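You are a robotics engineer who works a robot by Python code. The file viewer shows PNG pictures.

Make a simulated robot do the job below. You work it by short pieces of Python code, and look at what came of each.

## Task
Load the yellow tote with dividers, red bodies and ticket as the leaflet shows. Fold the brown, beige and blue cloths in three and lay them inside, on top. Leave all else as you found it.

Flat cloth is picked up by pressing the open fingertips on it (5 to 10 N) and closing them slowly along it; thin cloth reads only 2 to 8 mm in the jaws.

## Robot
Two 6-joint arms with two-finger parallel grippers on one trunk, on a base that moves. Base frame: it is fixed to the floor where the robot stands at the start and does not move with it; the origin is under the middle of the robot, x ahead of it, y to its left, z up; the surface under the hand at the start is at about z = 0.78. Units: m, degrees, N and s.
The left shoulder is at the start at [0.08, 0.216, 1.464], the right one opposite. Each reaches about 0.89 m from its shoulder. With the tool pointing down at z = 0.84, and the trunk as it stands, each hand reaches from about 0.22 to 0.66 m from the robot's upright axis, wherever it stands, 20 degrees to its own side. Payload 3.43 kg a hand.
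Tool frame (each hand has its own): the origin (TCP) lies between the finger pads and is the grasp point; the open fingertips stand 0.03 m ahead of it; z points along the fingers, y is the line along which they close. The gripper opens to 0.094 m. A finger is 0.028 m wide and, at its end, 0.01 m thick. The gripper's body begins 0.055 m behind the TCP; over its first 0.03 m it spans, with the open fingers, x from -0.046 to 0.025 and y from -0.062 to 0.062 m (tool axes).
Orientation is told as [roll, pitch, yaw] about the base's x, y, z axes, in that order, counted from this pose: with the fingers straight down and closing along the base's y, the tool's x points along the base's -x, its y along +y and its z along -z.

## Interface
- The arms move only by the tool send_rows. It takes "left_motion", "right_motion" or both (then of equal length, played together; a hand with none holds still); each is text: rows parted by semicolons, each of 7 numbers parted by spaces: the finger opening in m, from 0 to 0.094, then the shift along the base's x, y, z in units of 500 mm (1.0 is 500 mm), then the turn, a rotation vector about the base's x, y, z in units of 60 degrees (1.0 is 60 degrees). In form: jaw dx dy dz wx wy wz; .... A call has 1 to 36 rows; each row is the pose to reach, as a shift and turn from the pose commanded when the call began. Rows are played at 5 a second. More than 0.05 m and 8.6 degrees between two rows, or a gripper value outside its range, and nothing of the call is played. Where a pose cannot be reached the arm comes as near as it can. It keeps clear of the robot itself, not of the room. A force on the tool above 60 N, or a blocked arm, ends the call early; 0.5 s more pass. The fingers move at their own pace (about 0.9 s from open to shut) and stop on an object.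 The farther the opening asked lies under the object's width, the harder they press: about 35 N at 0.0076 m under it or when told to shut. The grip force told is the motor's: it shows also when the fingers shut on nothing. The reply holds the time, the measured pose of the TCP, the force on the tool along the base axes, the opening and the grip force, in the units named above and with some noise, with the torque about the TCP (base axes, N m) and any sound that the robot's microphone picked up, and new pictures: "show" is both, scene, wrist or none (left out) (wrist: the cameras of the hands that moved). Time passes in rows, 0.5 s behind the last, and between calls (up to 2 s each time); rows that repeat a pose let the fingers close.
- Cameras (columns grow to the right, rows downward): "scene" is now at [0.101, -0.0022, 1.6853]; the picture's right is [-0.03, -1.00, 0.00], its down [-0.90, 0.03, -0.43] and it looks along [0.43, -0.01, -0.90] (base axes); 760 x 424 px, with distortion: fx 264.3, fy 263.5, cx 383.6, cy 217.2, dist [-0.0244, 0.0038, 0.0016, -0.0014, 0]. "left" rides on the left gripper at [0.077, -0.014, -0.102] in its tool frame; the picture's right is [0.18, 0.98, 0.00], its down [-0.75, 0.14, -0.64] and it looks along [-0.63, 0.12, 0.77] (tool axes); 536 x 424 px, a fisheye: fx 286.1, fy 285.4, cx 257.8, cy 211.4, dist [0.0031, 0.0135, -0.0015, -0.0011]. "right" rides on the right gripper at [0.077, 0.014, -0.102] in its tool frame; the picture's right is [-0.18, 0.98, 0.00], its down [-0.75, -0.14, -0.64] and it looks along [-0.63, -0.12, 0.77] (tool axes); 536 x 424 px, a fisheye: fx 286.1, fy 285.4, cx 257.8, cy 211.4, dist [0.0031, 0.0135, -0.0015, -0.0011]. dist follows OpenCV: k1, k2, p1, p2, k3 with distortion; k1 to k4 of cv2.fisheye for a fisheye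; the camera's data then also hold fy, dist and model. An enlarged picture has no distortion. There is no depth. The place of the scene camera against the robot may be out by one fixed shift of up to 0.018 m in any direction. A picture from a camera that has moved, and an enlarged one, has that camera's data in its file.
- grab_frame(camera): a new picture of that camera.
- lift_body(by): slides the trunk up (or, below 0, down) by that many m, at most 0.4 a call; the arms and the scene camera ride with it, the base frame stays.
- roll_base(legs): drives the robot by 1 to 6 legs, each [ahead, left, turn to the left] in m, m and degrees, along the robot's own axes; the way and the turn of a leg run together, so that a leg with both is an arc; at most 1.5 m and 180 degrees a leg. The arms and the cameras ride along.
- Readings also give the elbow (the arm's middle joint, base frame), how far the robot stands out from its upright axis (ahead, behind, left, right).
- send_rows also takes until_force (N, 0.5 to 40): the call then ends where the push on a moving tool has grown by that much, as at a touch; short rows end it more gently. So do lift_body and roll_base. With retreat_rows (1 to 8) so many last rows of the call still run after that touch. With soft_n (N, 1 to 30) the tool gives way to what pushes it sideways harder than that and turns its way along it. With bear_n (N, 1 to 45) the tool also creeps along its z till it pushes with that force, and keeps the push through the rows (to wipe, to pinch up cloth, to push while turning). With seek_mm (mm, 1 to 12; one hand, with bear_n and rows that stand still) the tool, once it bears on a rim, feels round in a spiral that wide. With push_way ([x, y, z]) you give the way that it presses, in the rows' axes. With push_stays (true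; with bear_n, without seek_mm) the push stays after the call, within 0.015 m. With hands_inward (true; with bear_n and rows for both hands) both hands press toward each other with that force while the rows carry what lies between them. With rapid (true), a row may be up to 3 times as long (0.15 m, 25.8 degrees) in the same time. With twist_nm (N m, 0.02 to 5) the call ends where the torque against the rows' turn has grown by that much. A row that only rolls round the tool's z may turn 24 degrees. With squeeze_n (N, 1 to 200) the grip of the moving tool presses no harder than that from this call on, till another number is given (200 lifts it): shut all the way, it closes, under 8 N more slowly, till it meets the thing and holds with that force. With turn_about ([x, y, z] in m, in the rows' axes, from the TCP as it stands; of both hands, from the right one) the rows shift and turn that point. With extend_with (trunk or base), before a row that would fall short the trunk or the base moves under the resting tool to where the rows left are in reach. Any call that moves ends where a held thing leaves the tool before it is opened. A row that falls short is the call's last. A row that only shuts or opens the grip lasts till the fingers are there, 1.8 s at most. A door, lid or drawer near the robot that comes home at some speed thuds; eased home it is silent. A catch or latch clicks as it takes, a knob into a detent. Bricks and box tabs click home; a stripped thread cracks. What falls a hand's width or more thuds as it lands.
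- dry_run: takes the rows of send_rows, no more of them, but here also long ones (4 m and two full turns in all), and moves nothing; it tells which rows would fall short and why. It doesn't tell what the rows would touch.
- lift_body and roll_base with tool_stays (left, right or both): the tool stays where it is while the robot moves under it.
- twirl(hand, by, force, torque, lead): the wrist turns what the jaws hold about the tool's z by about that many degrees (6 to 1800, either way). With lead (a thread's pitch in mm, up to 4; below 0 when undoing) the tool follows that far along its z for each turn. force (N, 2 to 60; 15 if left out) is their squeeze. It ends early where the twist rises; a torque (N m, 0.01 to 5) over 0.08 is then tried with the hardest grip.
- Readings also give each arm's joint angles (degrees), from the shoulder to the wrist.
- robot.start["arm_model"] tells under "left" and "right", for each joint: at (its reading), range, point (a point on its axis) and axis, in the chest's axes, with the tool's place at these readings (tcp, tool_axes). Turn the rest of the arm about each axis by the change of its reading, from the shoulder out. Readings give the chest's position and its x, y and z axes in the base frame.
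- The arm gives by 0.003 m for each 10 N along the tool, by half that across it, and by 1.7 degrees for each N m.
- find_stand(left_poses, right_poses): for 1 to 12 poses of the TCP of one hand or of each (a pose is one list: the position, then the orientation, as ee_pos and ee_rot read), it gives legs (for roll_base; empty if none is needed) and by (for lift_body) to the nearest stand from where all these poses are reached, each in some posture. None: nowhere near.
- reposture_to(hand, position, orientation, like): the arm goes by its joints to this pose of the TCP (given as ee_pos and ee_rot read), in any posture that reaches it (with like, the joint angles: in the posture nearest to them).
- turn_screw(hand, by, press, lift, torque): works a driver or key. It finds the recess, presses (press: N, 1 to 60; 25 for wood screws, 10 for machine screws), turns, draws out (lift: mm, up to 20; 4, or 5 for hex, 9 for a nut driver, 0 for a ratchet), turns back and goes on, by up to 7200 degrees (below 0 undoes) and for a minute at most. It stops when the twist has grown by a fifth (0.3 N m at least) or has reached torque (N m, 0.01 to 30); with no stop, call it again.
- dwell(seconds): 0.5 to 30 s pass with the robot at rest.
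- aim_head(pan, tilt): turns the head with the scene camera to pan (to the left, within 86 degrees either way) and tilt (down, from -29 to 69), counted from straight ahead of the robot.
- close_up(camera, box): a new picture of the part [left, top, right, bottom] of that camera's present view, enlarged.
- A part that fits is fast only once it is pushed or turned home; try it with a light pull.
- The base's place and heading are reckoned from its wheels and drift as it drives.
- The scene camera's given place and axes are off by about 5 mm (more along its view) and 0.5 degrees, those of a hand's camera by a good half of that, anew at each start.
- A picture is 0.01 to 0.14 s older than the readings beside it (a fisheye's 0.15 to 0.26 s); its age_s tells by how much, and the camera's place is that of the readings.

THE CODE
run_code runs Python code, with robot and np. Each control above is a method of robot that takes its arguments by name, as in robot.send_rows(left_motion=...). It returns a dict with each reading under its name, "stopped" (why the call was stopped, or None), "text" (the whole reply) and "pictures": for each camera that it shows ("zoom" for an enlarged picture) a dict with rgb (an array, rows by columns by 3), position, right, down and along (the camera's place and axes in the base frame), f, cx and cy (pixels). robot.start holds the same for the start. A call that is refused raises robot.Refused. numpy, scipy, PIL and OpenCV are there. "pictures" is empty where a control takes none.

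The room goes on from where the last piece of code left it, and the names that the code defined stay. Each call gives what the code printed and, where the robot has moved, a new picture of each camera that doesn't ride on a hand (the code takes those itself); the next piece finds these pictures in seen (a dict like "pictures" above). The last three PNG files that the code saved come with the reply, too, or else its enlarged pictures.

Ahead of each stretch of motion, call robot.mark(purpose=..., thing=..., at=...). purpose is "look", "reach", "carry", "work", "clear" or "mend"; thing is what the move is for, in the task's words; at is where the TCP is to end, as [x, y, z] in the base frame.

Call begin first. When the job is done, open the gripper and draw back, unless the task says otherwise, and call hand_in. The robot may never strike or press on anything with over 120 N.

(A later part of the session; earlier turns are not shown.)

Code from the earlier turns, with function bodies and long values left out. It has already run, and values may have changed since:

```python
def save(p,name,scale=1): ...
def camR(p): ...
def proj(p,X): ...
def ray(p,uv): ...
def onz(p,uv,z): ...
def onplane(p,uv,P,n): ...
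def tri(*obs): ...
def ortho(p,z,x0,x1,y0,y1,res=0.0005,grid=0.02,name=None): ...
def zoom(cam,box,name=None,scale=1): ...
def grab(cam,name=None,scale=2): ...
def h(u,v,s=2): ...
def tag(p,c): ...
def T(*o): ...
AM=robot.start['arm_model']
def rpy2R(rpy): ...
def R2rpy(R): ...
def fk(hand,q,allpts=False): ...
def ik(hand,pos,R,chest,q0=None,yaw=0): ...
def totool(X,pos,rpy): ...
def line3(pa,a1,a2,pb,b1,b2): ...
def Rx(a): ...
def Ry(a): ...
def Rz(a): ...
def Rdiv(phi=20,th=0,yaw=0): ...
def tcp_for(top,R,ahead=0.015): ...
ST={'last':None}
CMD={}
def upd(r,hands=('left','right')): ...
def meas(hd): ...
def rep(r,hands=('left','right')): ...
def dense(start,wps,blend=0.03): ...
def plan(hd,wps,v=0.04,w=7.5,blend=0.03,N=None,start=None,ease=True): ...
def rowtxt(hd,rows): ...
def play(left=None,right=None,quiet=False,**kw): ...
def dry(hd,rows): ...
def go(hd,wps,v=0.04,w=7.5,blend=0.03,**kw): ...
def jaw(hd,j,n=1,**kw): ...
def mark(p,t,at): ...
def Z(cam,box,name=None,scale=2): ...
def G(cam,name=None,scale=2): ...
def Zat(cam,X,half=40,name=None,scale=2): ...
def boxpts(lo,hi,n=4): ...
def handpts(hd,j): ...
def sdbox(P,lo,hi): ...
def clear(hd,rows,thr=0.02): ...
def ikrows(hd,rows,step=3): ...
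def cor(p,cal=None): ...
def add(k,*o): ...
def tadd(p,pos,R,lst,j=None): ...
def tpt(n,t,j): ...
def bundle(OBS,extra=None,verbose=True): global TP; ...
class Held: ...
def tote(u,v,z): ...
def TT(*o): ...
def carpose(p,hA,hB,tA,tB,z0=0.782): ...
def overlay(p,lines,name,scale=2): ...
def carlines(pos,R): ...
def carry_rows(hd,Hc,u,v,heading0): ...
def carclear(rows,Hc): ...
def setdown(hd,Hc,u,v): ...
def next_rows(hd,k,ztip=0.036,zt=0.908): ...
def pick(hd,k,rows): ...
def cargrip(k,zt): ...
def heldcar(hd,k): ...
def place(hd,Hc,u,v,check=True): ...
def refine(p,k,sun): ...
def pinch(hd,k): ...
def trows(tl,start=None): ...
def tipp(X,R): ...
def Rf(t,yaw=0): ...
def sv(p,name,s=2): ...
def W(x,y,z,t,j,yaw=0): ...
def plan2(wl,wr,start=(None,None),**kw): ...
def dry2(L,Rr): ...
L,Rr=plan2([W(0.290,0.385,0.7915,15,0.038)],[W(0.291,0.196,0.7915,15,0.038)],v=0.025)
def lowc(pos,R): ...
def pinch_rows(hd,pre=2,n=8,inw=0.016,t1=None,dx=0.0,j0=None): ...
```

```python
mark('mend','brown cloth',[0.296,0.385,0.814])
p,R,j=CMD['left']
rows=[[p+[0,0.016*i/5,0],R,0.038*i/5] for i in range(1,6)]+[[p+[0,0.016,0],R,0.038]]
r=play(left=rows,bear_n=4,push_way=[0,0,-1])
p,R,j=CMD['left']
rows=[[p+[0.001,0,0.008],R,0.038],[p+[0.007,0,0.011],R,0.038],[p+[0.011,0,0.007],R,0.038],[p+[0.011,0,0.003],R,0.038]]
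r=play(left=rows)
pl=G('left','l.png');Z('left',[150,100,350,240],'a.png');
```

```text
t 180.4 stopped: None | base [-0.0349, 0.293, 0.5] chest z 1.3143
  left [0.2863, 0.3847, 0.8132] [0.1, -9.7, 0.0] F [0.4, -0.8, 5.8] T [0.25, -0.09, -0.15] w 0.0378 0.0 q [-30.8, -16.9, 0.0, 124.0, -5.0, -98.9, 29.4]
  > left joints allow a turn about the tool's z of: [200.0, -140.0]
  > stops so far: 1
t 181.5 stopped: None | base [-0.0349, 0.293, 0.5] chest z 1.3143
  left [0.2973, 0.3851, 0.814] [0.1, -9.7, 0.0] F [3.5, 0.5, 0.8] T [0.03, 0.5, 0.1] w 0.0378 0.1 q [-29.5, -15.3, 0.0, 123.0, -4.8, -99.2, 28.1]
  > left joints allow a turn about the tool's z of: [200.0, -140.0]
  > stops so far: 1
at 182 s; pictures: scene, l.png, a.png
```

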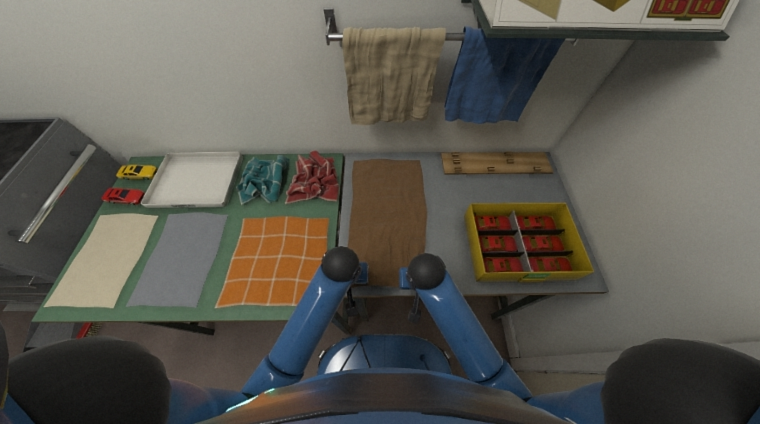

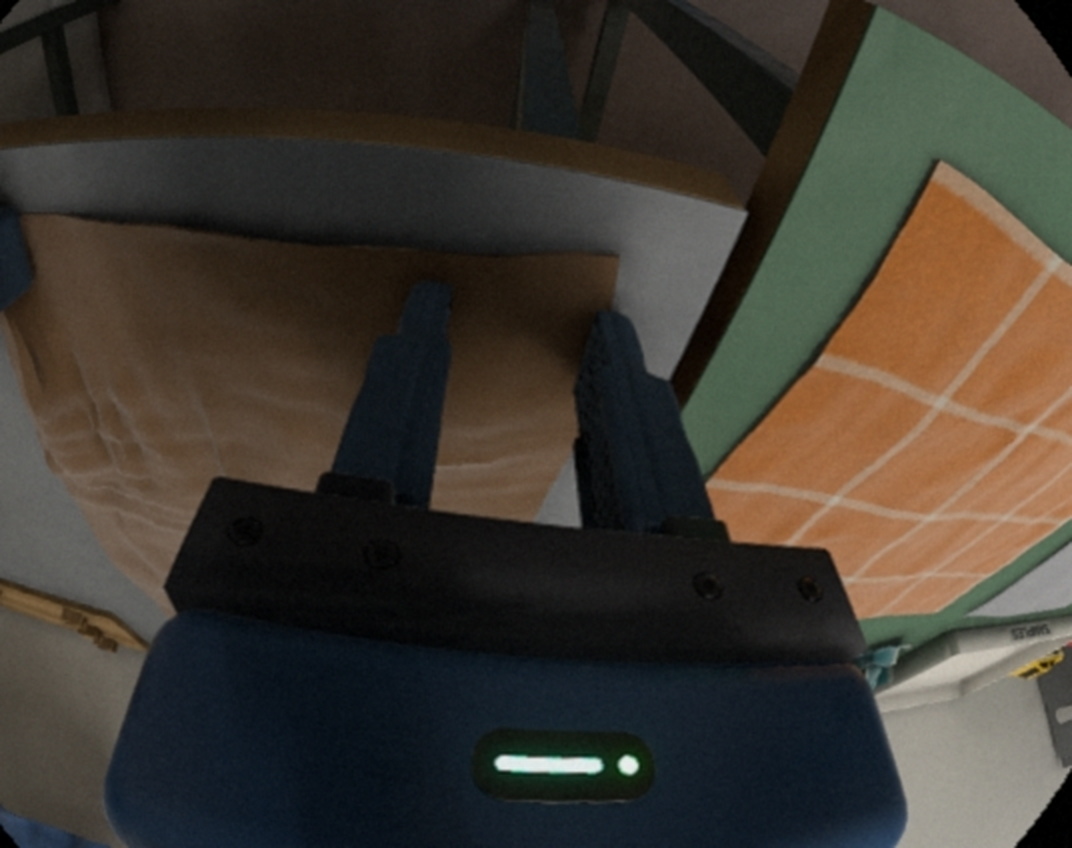

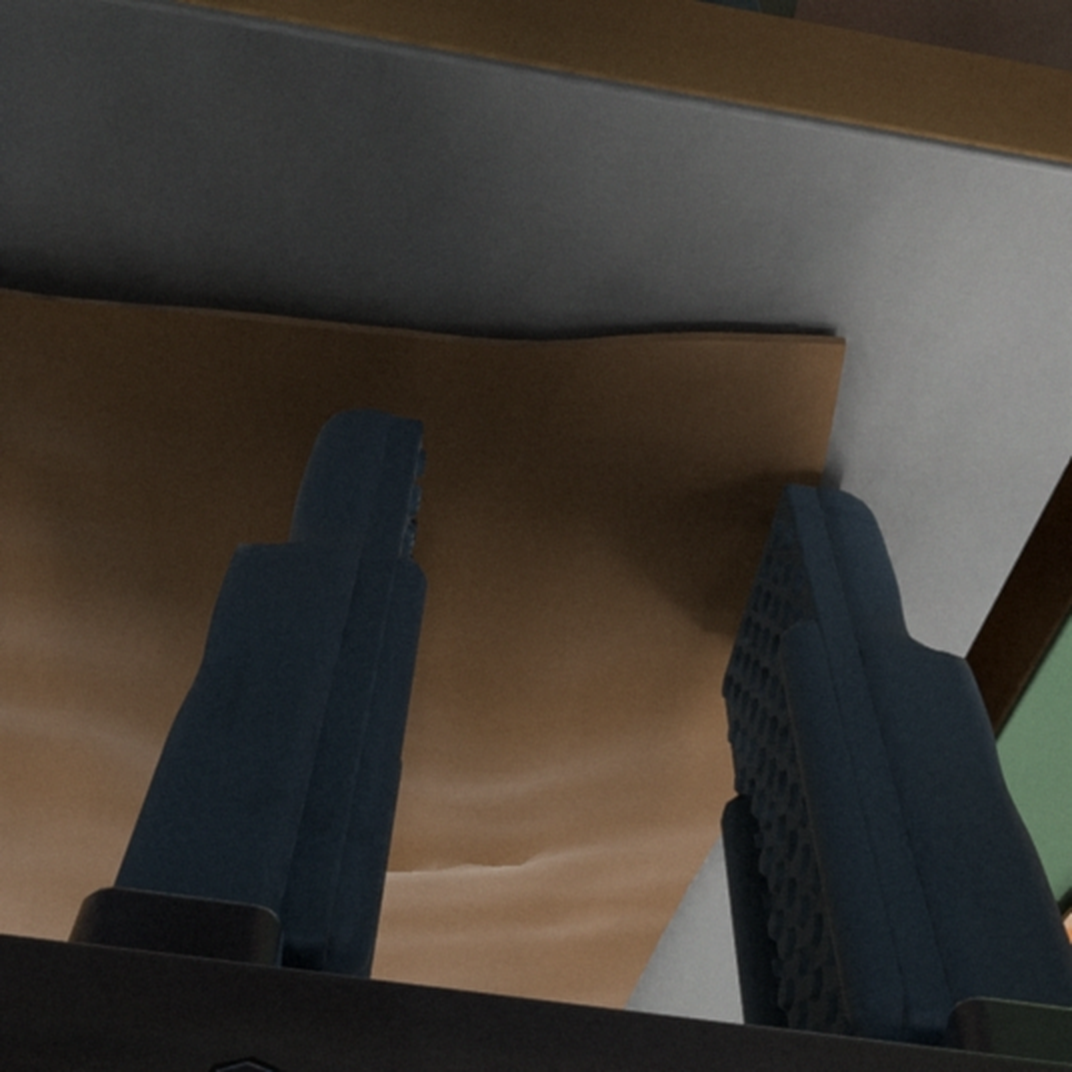

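```python
mark('mend','brown cloth',[0.297,0.368,0.813])
CMD['left'][0]=CMD['left'][0]+0
rows=pinch_rows('left',3,inw=0.016)
r=play(left=rows,bear_n=7.5,push_way=[0,0,-1],squeeze_n=30)
Z('left',[150,100,350,240],'a.png');
```

```text
t 184.4 stopped: None | base [-0.0349, 0.293, 0.5] chest z 1.3143
  left [0.2978, 0.3688, 0.8135] [-0.2, -10.2, 0.2] F [1.8, 0.5, 6.8] T [0.04, 0.37, -0.11] w 0.002 34.8 q [-32.6, -14.2, 0.0, 121.9, -5.4, -99.0, 31.3]
  > left joints allow a turn about the tool's z of: [200.0, -140.0]
  > stops so far: 1
at 184 s; pictures: scene, a.png
```

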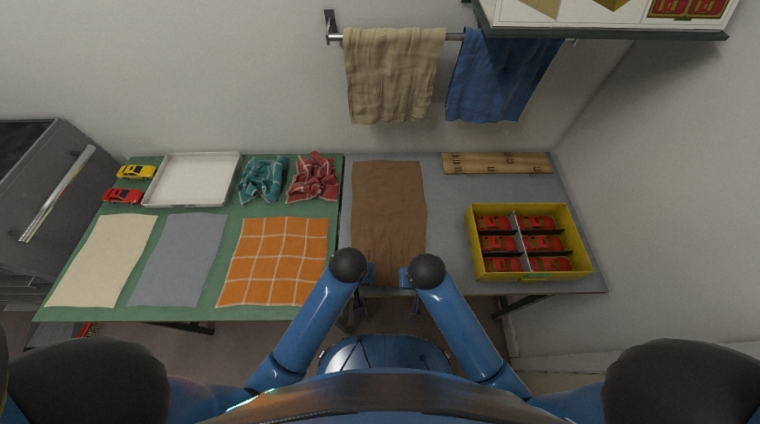

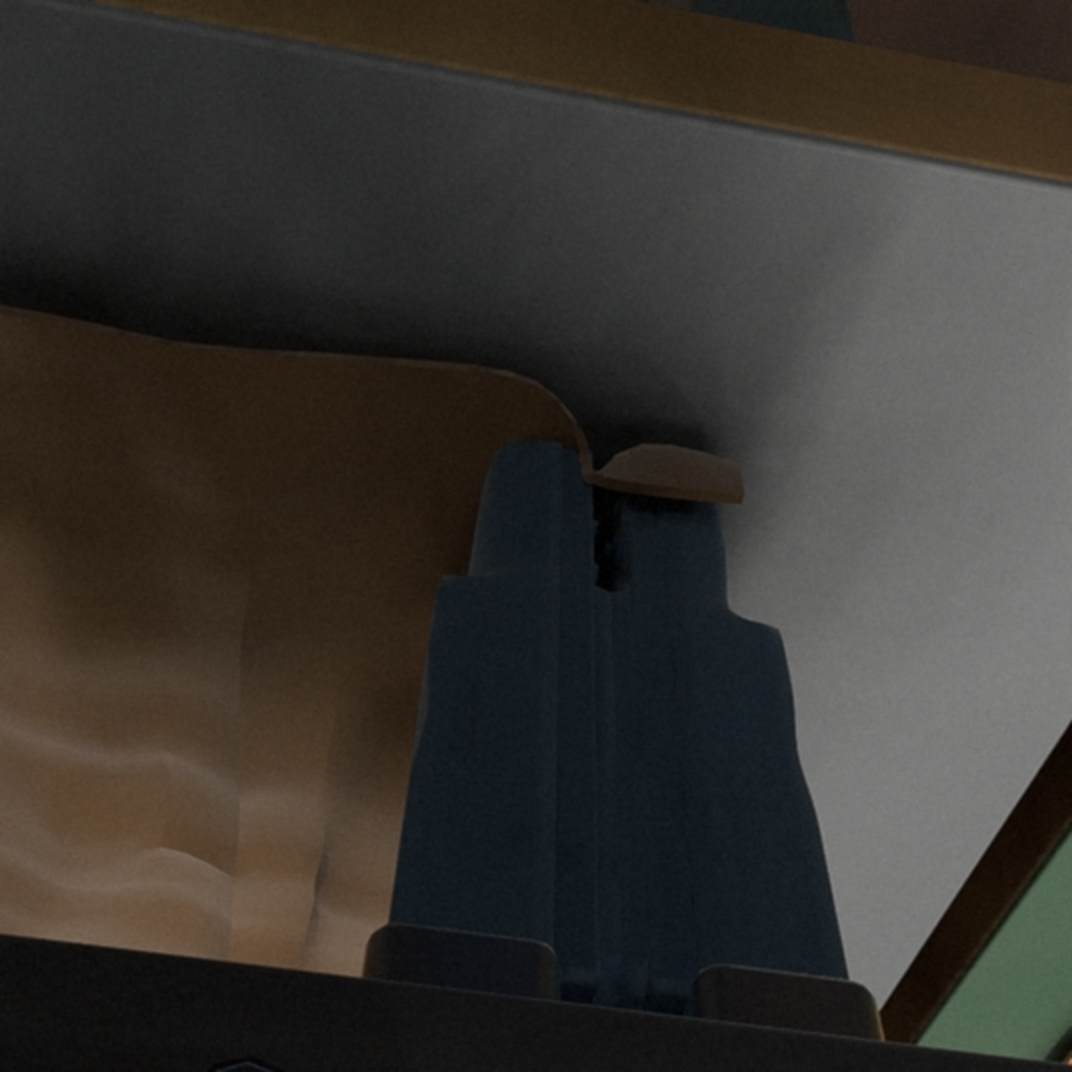

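```python
yl,yr=0.370,0.210
mark('work','brown cloth',[0.573,yl,0.835])
wl=[W(0.315,yl,0.822,14,0.0),W(0.365,yl,0.872,18,0.0),W(0.44,yl,0.897,17,0.0),W(0.50,yl,0.872,10,0.0)]
wr=[W(0.303,yr,0.822,14,0.0),W(0.358,yr,0.876,18,0.0),W(0.44,yr,0.903,17,0.0),W(0.506,yr,0.876,10,0.0)]
L,Rr=plan2(wl,wr,v=0.022); print(len(L)); dry2(L,Rr)
r=play(left=L,right=Rr)
pl=G('left','l.png');pr=G('right','r.png');Z('scene',[300,140,480,300],'c.png');
```

```text
14
every row is in reach
t 187.7 stopped: None | base [-0.0349, 0.293, 0.5] chest z 1.3143
  left [0.4945, 0.3705, 0.8987] [0.4, -9.7, -0.2] F [3.3, 0.3, 0.4] T [0.09, 0.39, -0.13] w 0.002 35.0 q [-18.7, 17.5, 0.0, 101.3, -3.6, -109.7, 16.8]
  right [0.5009, 0.2104, 0.9027] [0.4, -10.0, 0.1] F [-1.9, -0.8, -2.2] T [0.01, -0.4, -0.15] w 0.0023 33.2 q [-17.1, 17.9, 0.0, 101.5, -2.8, -109.7, 16.1]
  > left joints allow a turn about the tool's z of: [180.0, -150.0]
  > right joints allow a turn about the tool's z of: [150.0, -180.0]
  > stops so far: 1
at 188 s; pictures: scene, l.png, r.png, c.png
```

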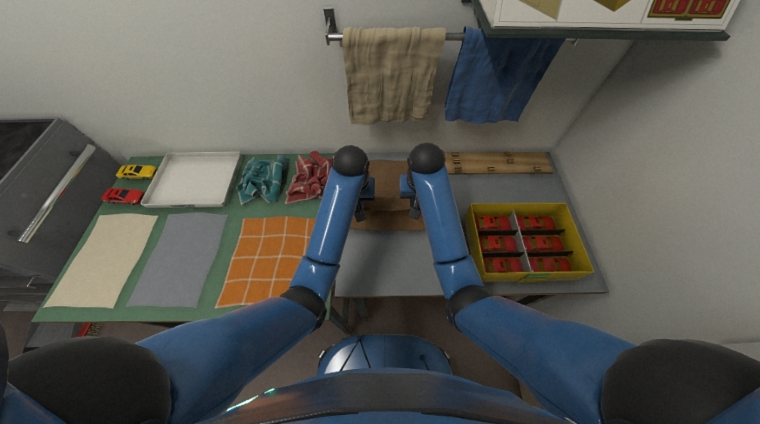

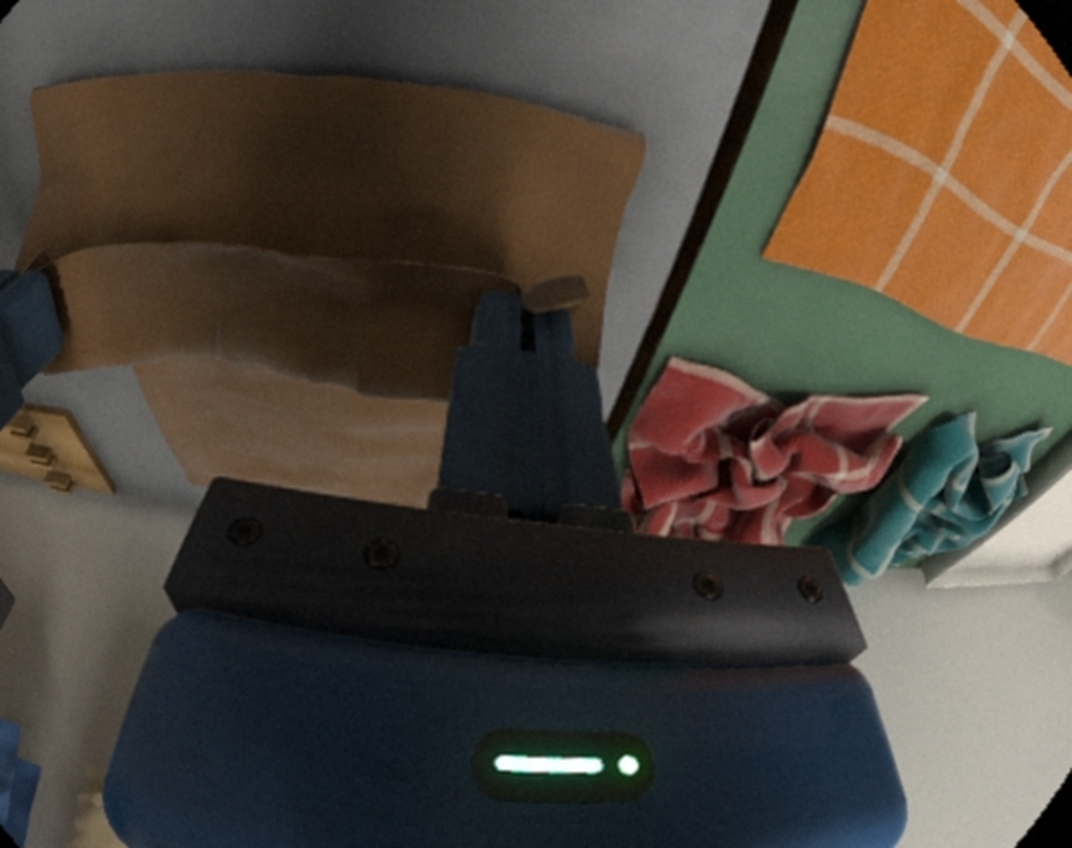

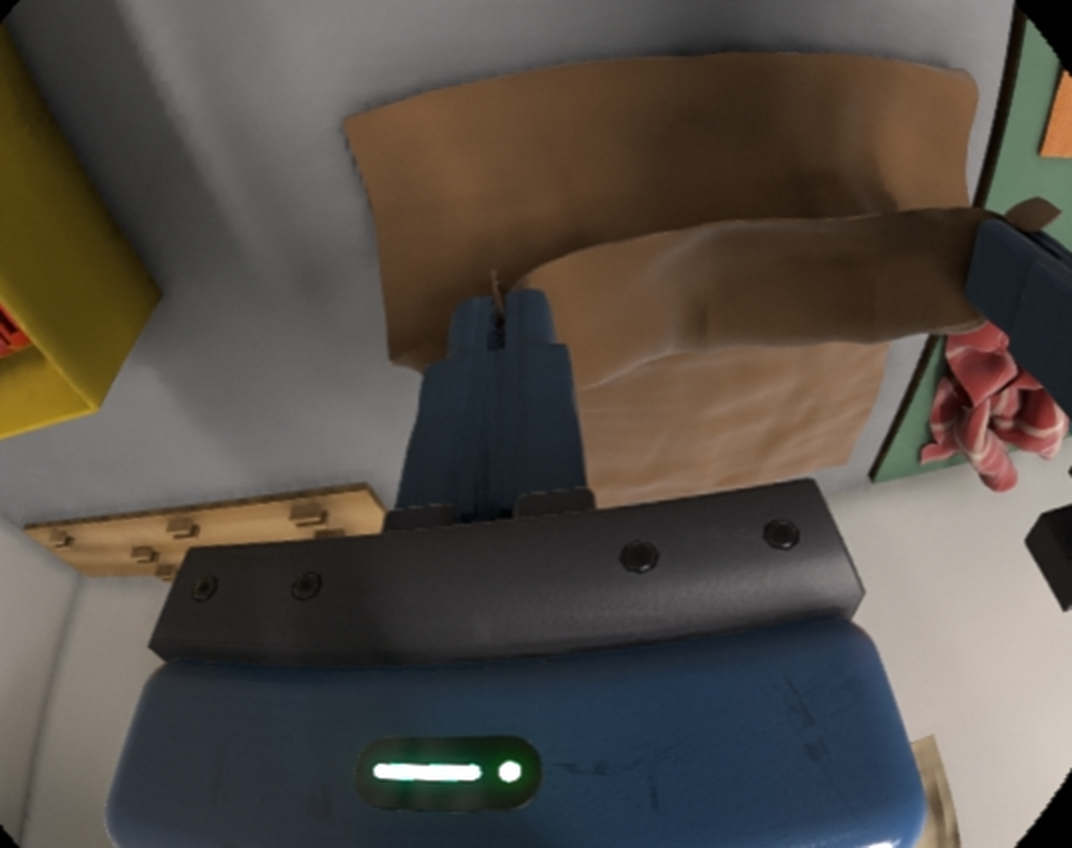

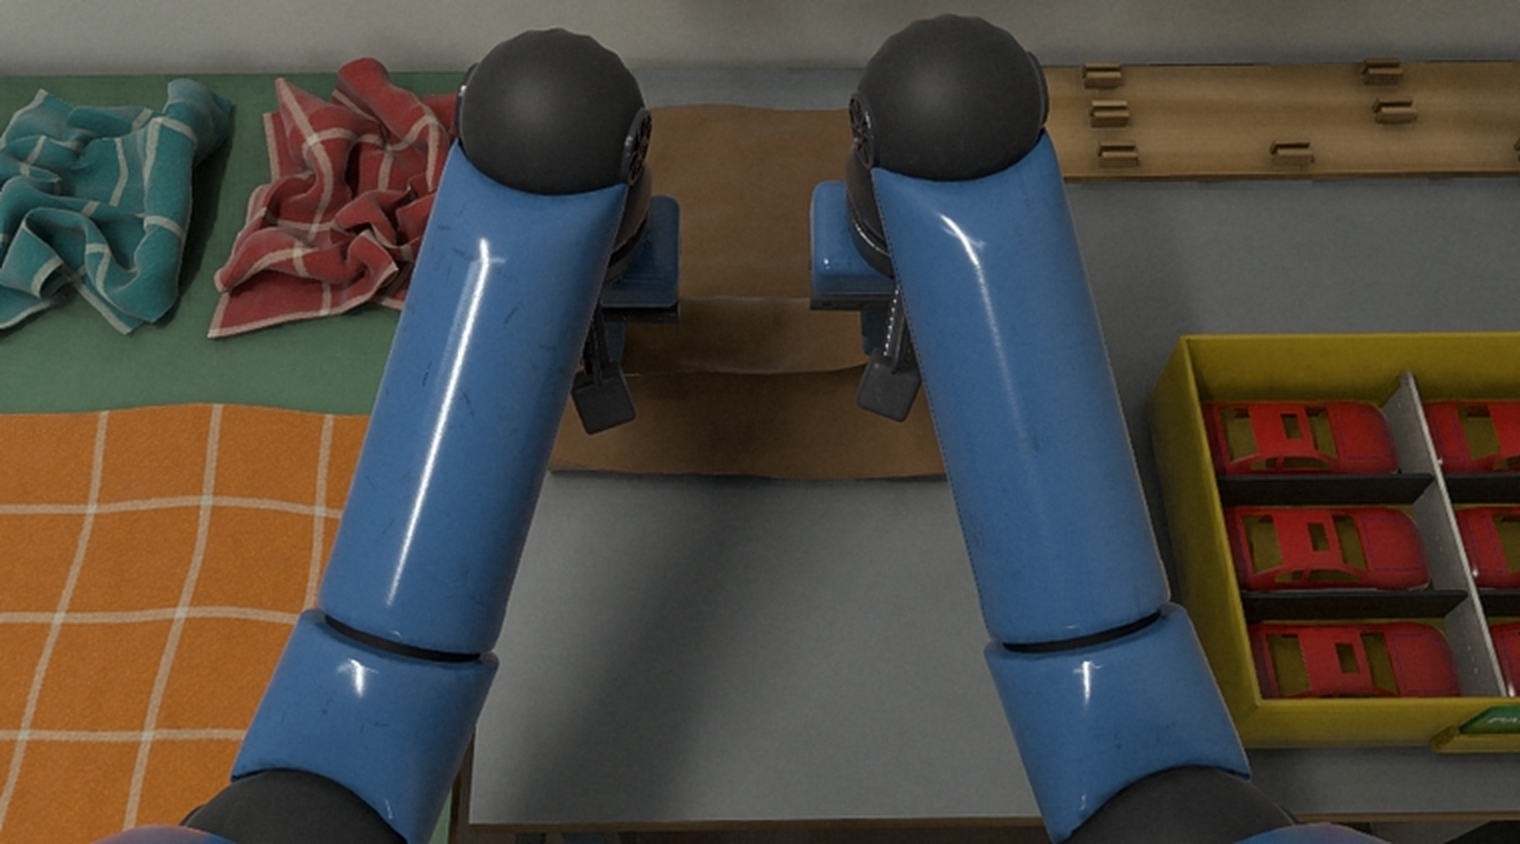

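```python
for n,p,pts in (('L',pl,[(35,90),(250,71),(450,88),(642,136)]),('R',pr,[(345,120),(520,70),(750,53),(965,70)])):
    print(n,[onz(cor(p),h(*q),0.792).round(3) for q in pts])
print(TT((pl,35,90),(pr,345,120)),TT((pl,644,140),(pr,972,75)))
print('far',onz(cor(pl),h(188,482),0.784),onz(cor(pr),h(846,464),0.784))
Z('left',[0,330,90,424],'a.png');Z('right',[430,340,520,424],'b.png');
```

```text
L [array([0.458, 0.16 , 0.792]), array([0.455, 0.265, 0.792]), array([0.456, 0.338, 0.792]), array([0.46 , 0.407, 0.792])]
R [array([0.459, 0.162, 0.792]), array([0.455, 0.225, 0.792]), array([0.457, 0.307, 0.792]), array([0.46 , 0.406, 0.792])]
(array([0.4581, 0.1623, 0.794 ]), [0.0004, 0.0004]) (array([0.4607, 0.407 , 0.796 ]), [0.0003, 0.0003])
far [0.7524 0.1661 0.784 ] [0.75   0.4199 0.784 ]
at 188 s; pictures: a.png, b.png
```

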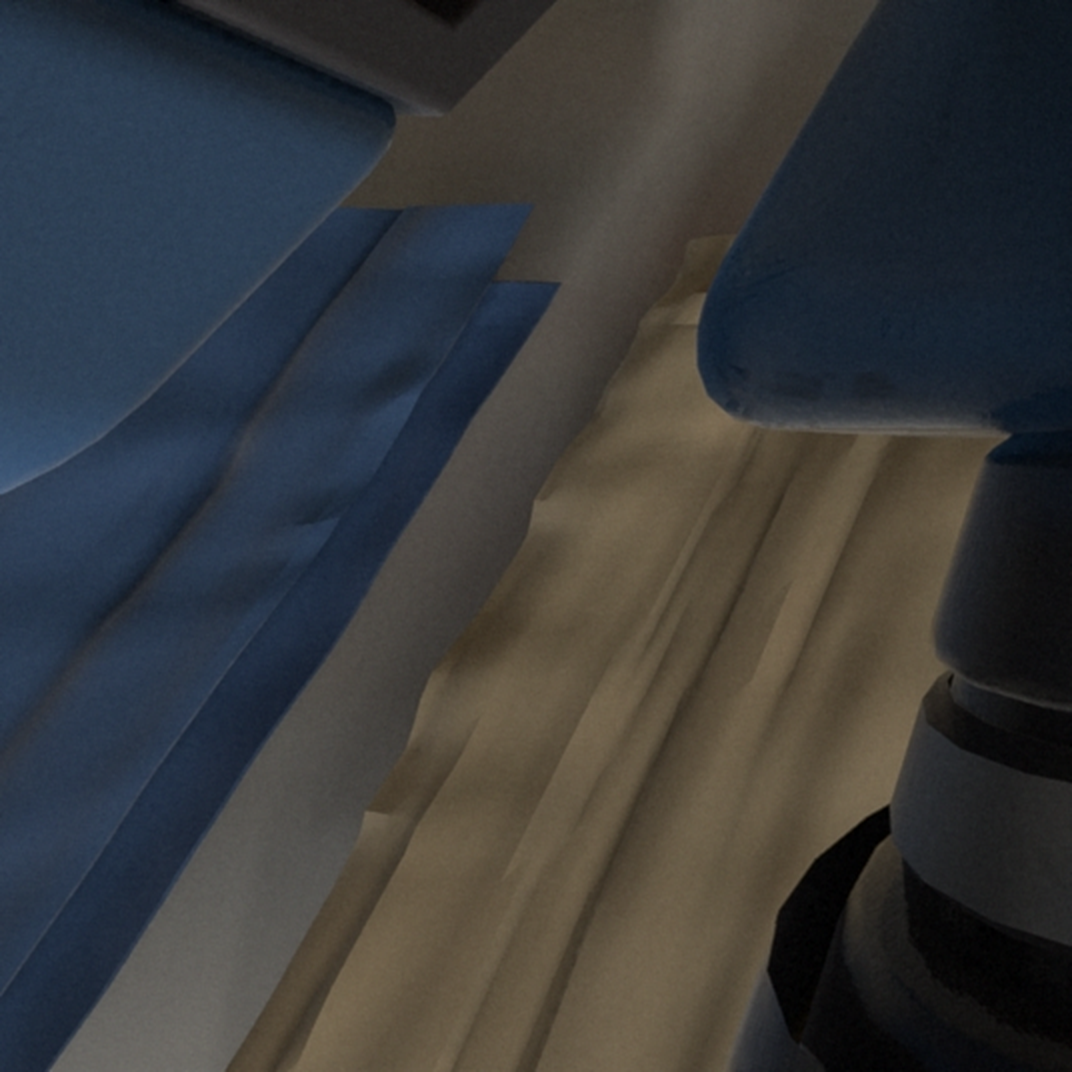

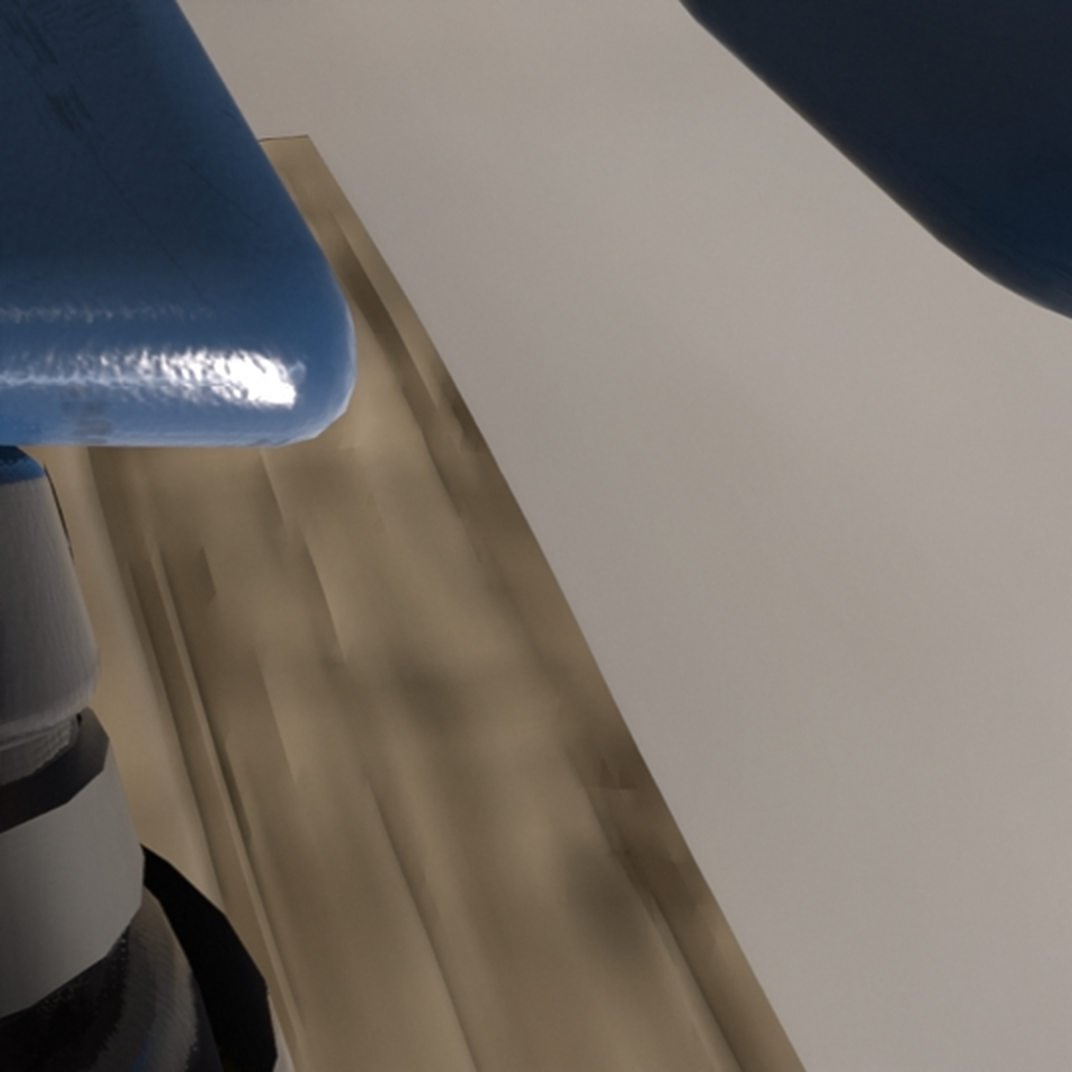

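```python
HB1=Z('left',[0,330,90,424],'a.png');HB2=Z('right',[430,340,520,424],'b.png')
mark('work','brown cloth',[0.495,yl,0.862])
wl=[W(0.488,yl,0.850,4,0.0),W(0.492,yl,0.830,0,0.0)]
wr=[W(0.494,yr,0.852,4,0.0),W(0.498,yr,0.830,0,0.0)]
L,Rr=plan2(wl,wr,v=0.014); print(len(L)); dry2(L,Rr)
r=play(left=L,right=Rr)
pl=G('left','l.png');pr=G('right','r.png');Z('scene',[300,140,480,300],'c.png');
```

```text
5
every row is in reach
t 189.4 stopped: None | base [-0.0349, 0.293, 0.5] chest z 1.3143
  left [0.4922, 0.3704, 0.8568] [0.2, 0.3, -0.2] F [1.8, 1.3, 0.4] T [-0.12, 0.26, -0.08] w 0.0018 35.0 q [-17.4, 20.4, 0.0, 89.7, -0.1, -110.5, 16.9]
  right [0.4979, 0.2099, 0.857] [0.2, 0.2, 0.0] F [-0.2, -0.8, -0.6] T [0.18, -0.01, -0.02] w 0.0023 32.8 q [-15.9, 20.6, 0.0, 89.4, 0.2, -110.1, 16.2]
  > left joints allow a turn about the tool's z of: [190.0, -150.0]
  > right joints allow a turn about the tool's z of: [150.0, -180.0]
  > stops so far: 1
at 189 s; pictures: scene, l.png, r.png, c.png
```

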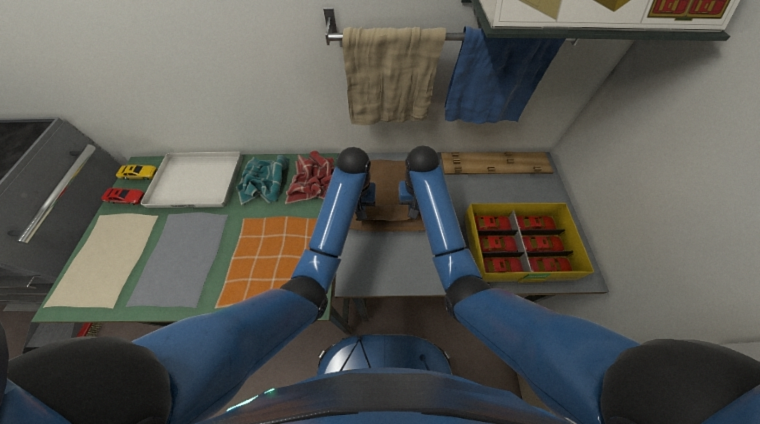

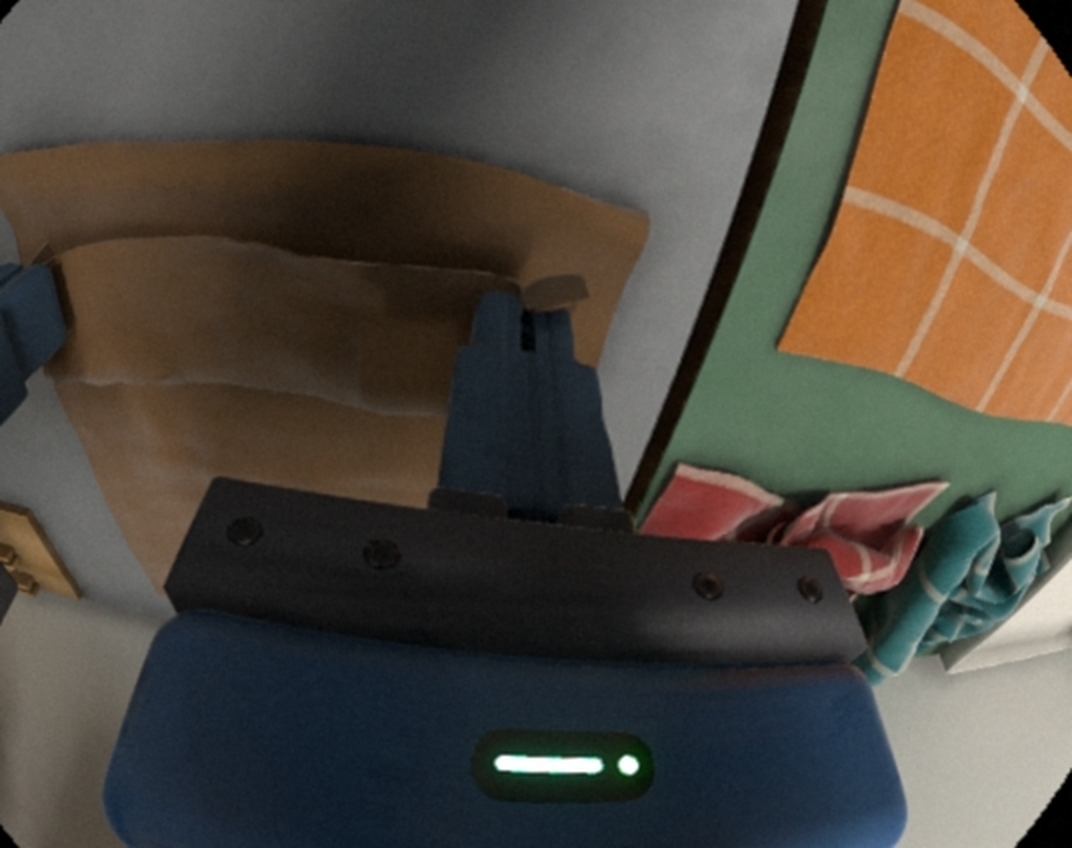

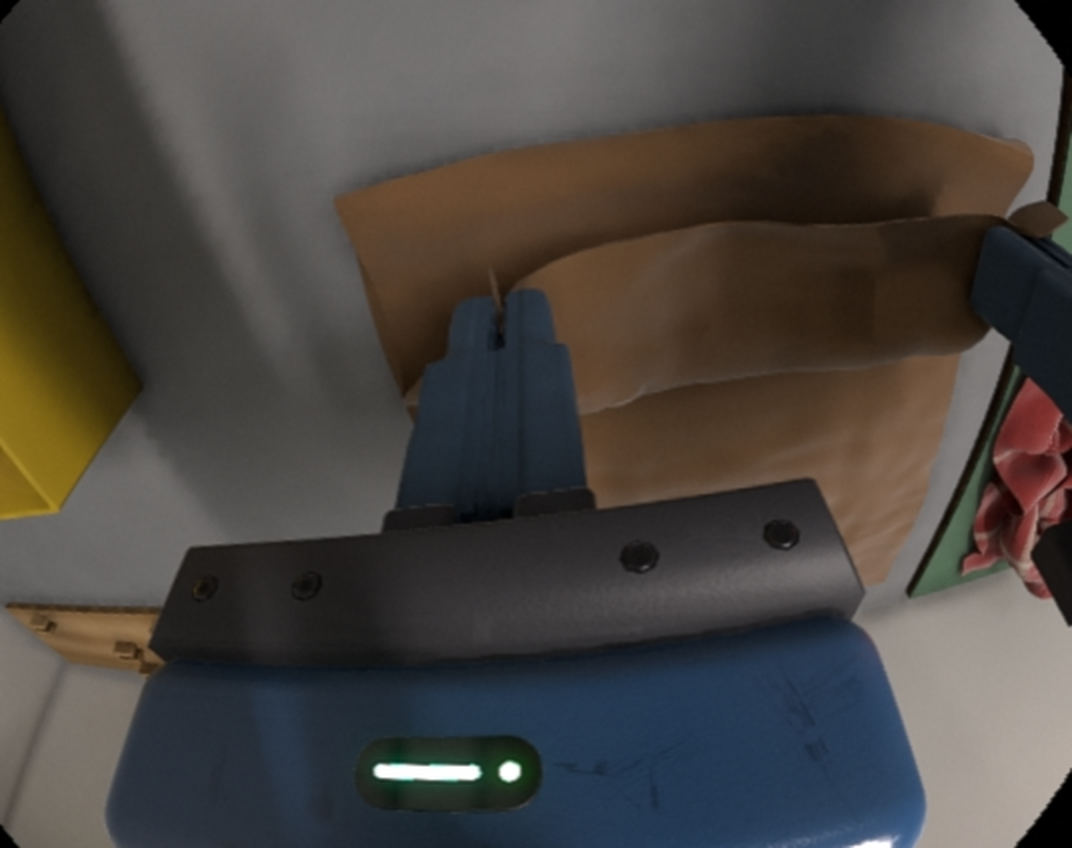

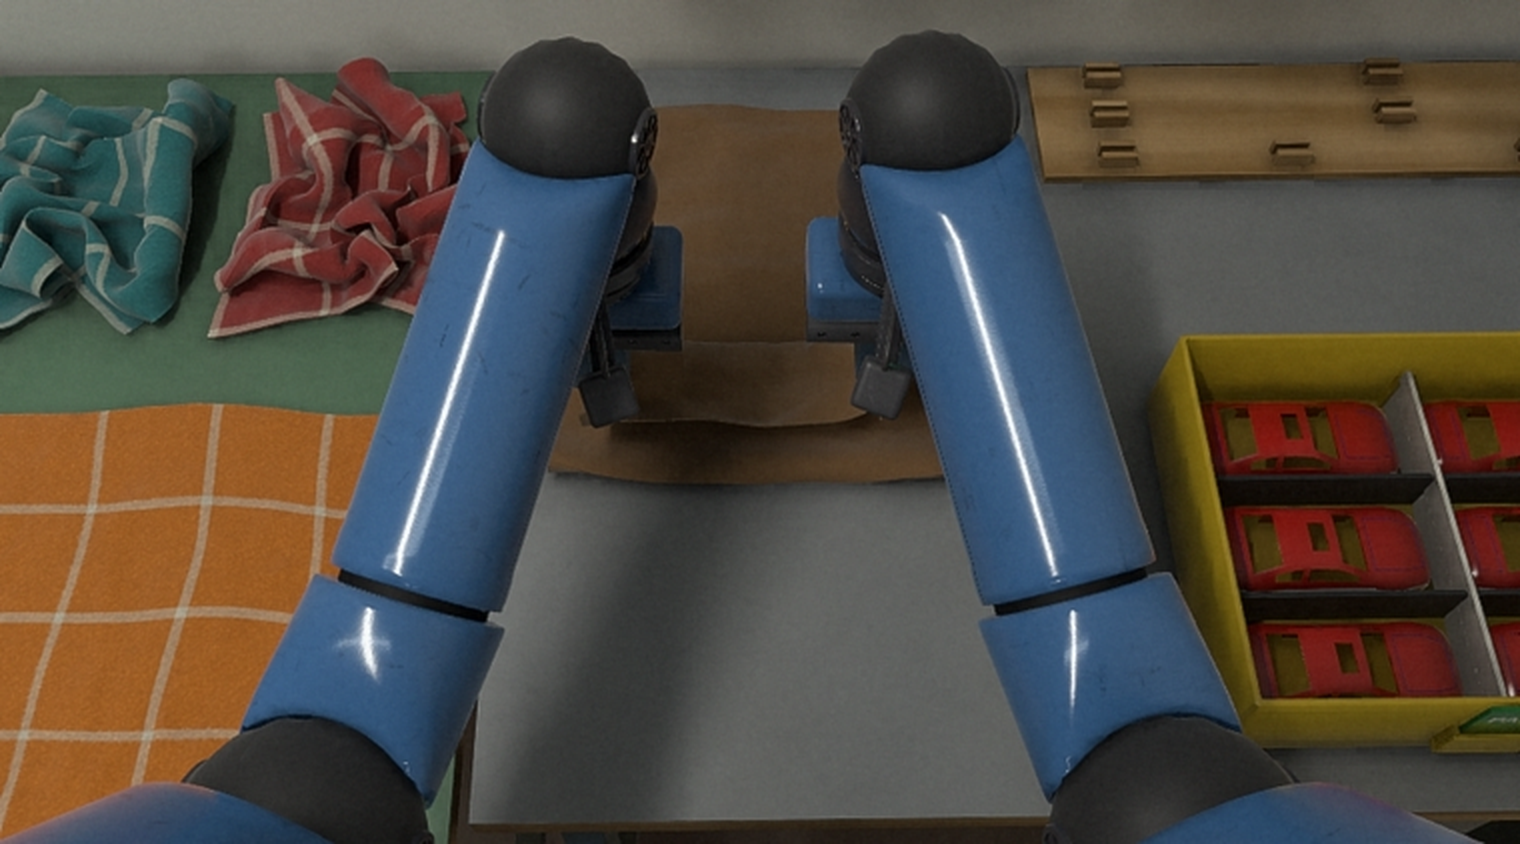

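```python
ch0=np.array(ST['last']['chest position']);q0=ST['last']['left_joint angles']
def okp(hd,x,y,z,t,cz,cx=None,yaw=0,R=None,cy=None):
    R=Rf(t,yaw) if R is None else R;ch=np.array([ch0[0] if cx is None else cx,ch0[1] if cy is None else cy,cz]);q,e=ik(hd,tipp([x,y,z],R),R,ch,ST['last'][hd+'_joint angles']);return e<1,q
for cz in (1.314,1.36,1.40,1.44):
    s=''
    for x in (0.36,0.40,0.45,0.50):
        ts=[t for t in range(0,-70,-5) if okp('left',x,0.37,0.82,t,cz)[0]]
        s+=' x%.2f:%s'%(x,min(ts) if ts else None)
    s+=' | far min tilt'
    for x in (0.58,0.61,0.64,0.68,0.74):
        ts=[t for t in range(-20,50,5) if okp('left',x,0.385,0.786,t,cz)[0]]
        s+=' x%.2f:%s'%(x,min(ts) if ts else None)
    print(cz,s)
print(np.round(fk('left',q0,True)[-1] if 0 else 0,3)); print(np.round(AM['left']['point'],3),AM['left']['range'])
```

```text
1.314  x0.36:None x0.40:0 x0.45:-5 x0.50:-35 | far min tilt x0.58:-15 x0.61:-5 x0.64:0 x0.68:10 x0.74:30
1.36  x0.36:-60 x0.40:-10 x0.45:-40 x0.50:-30 | far min tilt x0.58:-10 x0.61:0 x0.64:5 x0.68:15 x0.74:40
1.4  x0.36:-20 x0.40:-45 x0.45:-35 x0.50:-25 | far min tilt x0.58:0 x0.61:5 x0.64:15 x0.68:25 x0.74:None
1.44  x0.36:-45 x0.40:-35 x0.45:-30 x0.50:-20 | far min tilt x0.58:5 x0.61:15 x0.64:25 x0.68:None x0.74:None
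0
[[ 0.08   0.216  0.102]
 [ 0.08   0.216  0.   ]
 [ 0.101  0.214 -0.106]
 [ 0.187  0.209 -0.348]
 [ 0.294  0.202 -0.342]
 [ 0.492  0.19  -0.256]
 [ 0.492  0.19  -0.326]] [[-107.0, 107.0], [-66.0, 124.0], [0.0, 0.0], [2.0, 147.0], [-164.0, 164.0], [-115.0, 115.0], [-172.0, 172.0]]
at 189 s; pictures: none, as the robot has not moved
```

```python
for cz in (1.314,1.36,1.39):
  for x,z in ((0.40,0.86),(0.44,0.83),(0.46,0.82),(0.50,0.82)):
    s='';q=np.array(ST['last']['left_joint angles'])
    for t in range(10,-50,-10):
        R=Rf(t);q,e=ik('left',tipp([x,0.37,z],R),R,np.array([ch0[0],ch0[1],cz]),q);s+=' %d:(%d,%d%s)'%(t,q[3],q[5],'' if e<1 else ' X%.0f'%e)
    print(cz,x,z,s)
for cz in (1.36,1.39):
  for x,z,t in ((0.27,0.97,35),(0.27,0.97,45),(0.31,0.90,20),(0.31,0.90,10),(0.66,0.786,10),(0.66,0.786,15),(0.66,0.786,20),(0.42,0.83,65),(0.42,0.83,55)):
    print(cz,x,z,t,okp('left',x,0.37,z,t,cz)[0],okp('left',x,0.37,z,t,cz)[1].round(0))
```

```text
1.314 0.4 0.86  10:(118,-112) 0:(113,-114 X20) -10:(107,-114 X46) -20:(100,-114 X70) -30:(88,-114 X91) -40:(2,-113 X62)
1.314 0.44 0.83  10:(108,-106) 0:(101,-114) -10:(93,-114 X21) -20:(82,-114 X42) -30:(38,-114 X52) -40:(17,-114 X29)
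1.314 0.46 0.82  10:(103,-103) 0:(96,-111) -10:(86,-114 X9) -20:(73,-114 X28) -30:(42,-114 X32) -40:(23,-114 X12)
1.314 0.5 0.82  10:(95,-101) 0:(87,-108) -10:(76,-113) -20:(61,-114 X7) -30:(41,-114 X3) -40:(12,-107 X10)
1.36 0.4 0.86  10:(113,-104) 0:(106,-113) -10:(99,-114 X19) -20:(90,-114 X41) -30:(75,-114 X60) -40:(17,-114 X47)
1.36 0.44 0.83  10:(102,-97) 0:(95,-106) -10:(86,-112) -20:(74,-114 X10) -30:(53,-114 X18) -40:(32,-114 X6)
1.36 0.46 0.82  10:(97,-95) 0:(89,-103) -10:(79,-109) -20:(67,-113) -30:(50,-114) -40:(12,-103 X2)
1.36 0.5 0.82  10:(89,-93) 0:(80,-100) -10:(69,-105) -20:(53,-108) -30:(24,-102) -40:(12,-100 X26)
1.39 0.4 0.86  10:(108,-99) 0:(102,-107) -10:(94,-114) -20:(84,-114 X22) -30:(68,-114 X38) -40:(30,-114 X32)
1.39 0.44 0.83  10:(97,-92) 0:(90,-101) -10:(81,-107) -20:(69,-111) -30:(53,-113) -40:(22,-106)
1.39 0.46 0.82  10:(92,-90) 0:(84,-98) -10:(74,-104) -20:(61,-107) -30:(40,-107) -40:(12,-99 X13)
1.39 0.5 0.82  10:(84,-88) 0:(75,-95) -10:(63,-100) -20:(45,-101) -30:(12,-92 X8) -40:(12,-96 X36)
1.36 0.27 0.97 35 False [ -57.  -24.    0.  147.  -30. -102.   46.]
1.36 0.27 0.97 45 True [-66. -30.   0. 146. -40. -93.  55.]
1.36 0.31 0.9 20 True [ -37.  -16.    0.  135.  -12. -102.   32.]
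1.36 0.31 0.9 10 True [ -31.  -10.    0.  131.   -6. -113.   29.]
1.36 0.66 0.786 10 True [-14.  54.   0.  12.  -3. -57.  15.]
1.36 0.66 0.786 15 True [-14.  42.   0.  35.  -4. -63.  15.]
1.36 0.66 0.786 20 True [-14.  37.   0.  45.  -6. -62.  16.]
1.36 0.42 0.83 65 True [-40. -21.   0. 103. -61. -42.  73.]
1.36 0.42 0.83 55 True [-37. -20.   0. 109. -41. -48.  53.]
1.39 0.27 0.97 35 True [-56. -27.   0. 144. -29. -95.  48.]
1.39 0.27 0.97 45 True [-66. -32.   0. 142. -40. -88.  59.]
1.39 0.31 0.9 20 True [-37. -18.   0. 130. -12. -96.  34.]
1.39 0.31 0.9 10 True [ -31.  -12.    0.  127.   -5. -107.   29.]
1.39 0.66 0.786 10 False [-13.  52.   0.  12.  -3. -52.  15.]
1.39 0.66 0.786 15 False [-14.  51.   0.  12.  -5. -48.  17.]
1.39 0.66 0.786 20 True [-14.  40.   0.  32.  -6. -53.  17.]
1.39 0.42 0.83 65 True [-40. -20.   0.  97. -66. -40.  80.]
1.39 0.42 0.83 55 True [-37. -19.   0. 103. -44. -45.  58.]
at 189 s; pictures: none, as the robot has not moved
```

```python
mark('mend','brown cloth',[0.26,yl,0.99])
r=robot.lift_body(by=0.072);upd(r);rep(r)
wl=[W(0.42,yl,0.925,12,0.0),W(0.33,yl,0.95,26,0.0),W(0.272,yl,0.965,35,0.0)]
wr=[W(0.414,yr,0.93,12,0.0),W(0.32,yr,0.956,26,0.0),W(0.262,yr,0.971,35,0.0)]
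L,Rr=plan2(wl,wr,v=0.025); print(len(L)); dry2(L,Rr)
```

```text
t 190.8 stopped: None | base [-0.035, 0.293, 0.5] chest z 1.3861
  left [0.4922, 0.3703, 0.9283] [0.2, 0.3, -0.2] F [0.7, 0.5, 1.0] T [-0.13, 0.01, -0.02] w 0.0018 34.8 q [-17.4, 20.4, 0.0, 89.6, -0.1, -110.4, 16.9]
  right [0.4978, 0.2099, 0.9284] [0.2, 0.1, 0.0] F [0.1, -1.2, -1.8] T [0.24, -0.17, 0.1] w 0.0023 33.6 q [-15.9, 20.6, 0.0, 89.4, 0.2, -110.0, 16.2]
  > stops so far: 1
12
every row is in reach
at 191 s; pictures: scene
```

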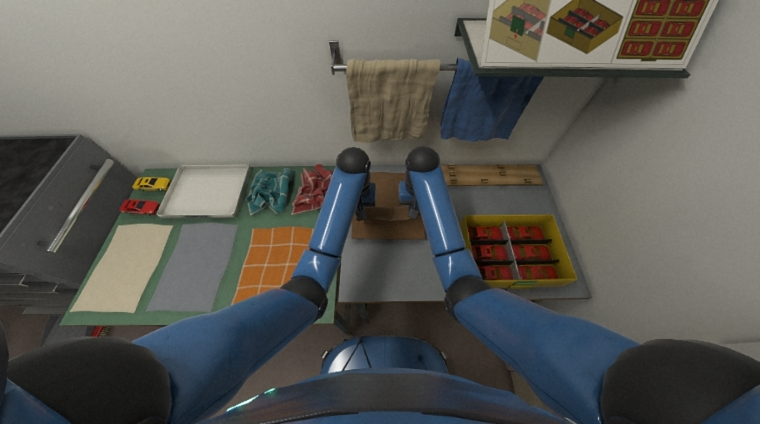

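```python
r=play(left=L,right=Rr)
pl=G('left','l.png');pr=G('right','r.png');Sk=Z('scene',[300,150,480,310],'c.png');
```

```text
t 193.7 stopped: None | base [-0.0349, 0.293, 0.5] chest z 1.3861
  left [0.2546, 0.3702, 0.9902] [0.0, -35.0, 0.1] F [2.4, -1.1, 0.1] T [0.28, 0.27, -0.19] w 0.0018 35.2 q [-55.8, -27.0, 0.0, 144.1, -28.4, -94.8, 47.6]
  right [0.2449, 0.2101, 0.9965] [0.0, -34.8, 0.0] F [-0.9, 0.9, -2.3] T [-0.05, -0.29, -0.23] w 0.0023 32.9 q [-57.3, -28.7, 0.0, 146.3, -28.9, -96.3, 48.7]
  > left joints allow a turn about the tool's z of: [220.0, -120.0]
  > right joints allow a turn about the tool's z of: [120.0, -220.0]
  > stops so far: 1
at 194 s; pictures: scene, l.png, r.png, c.png
```

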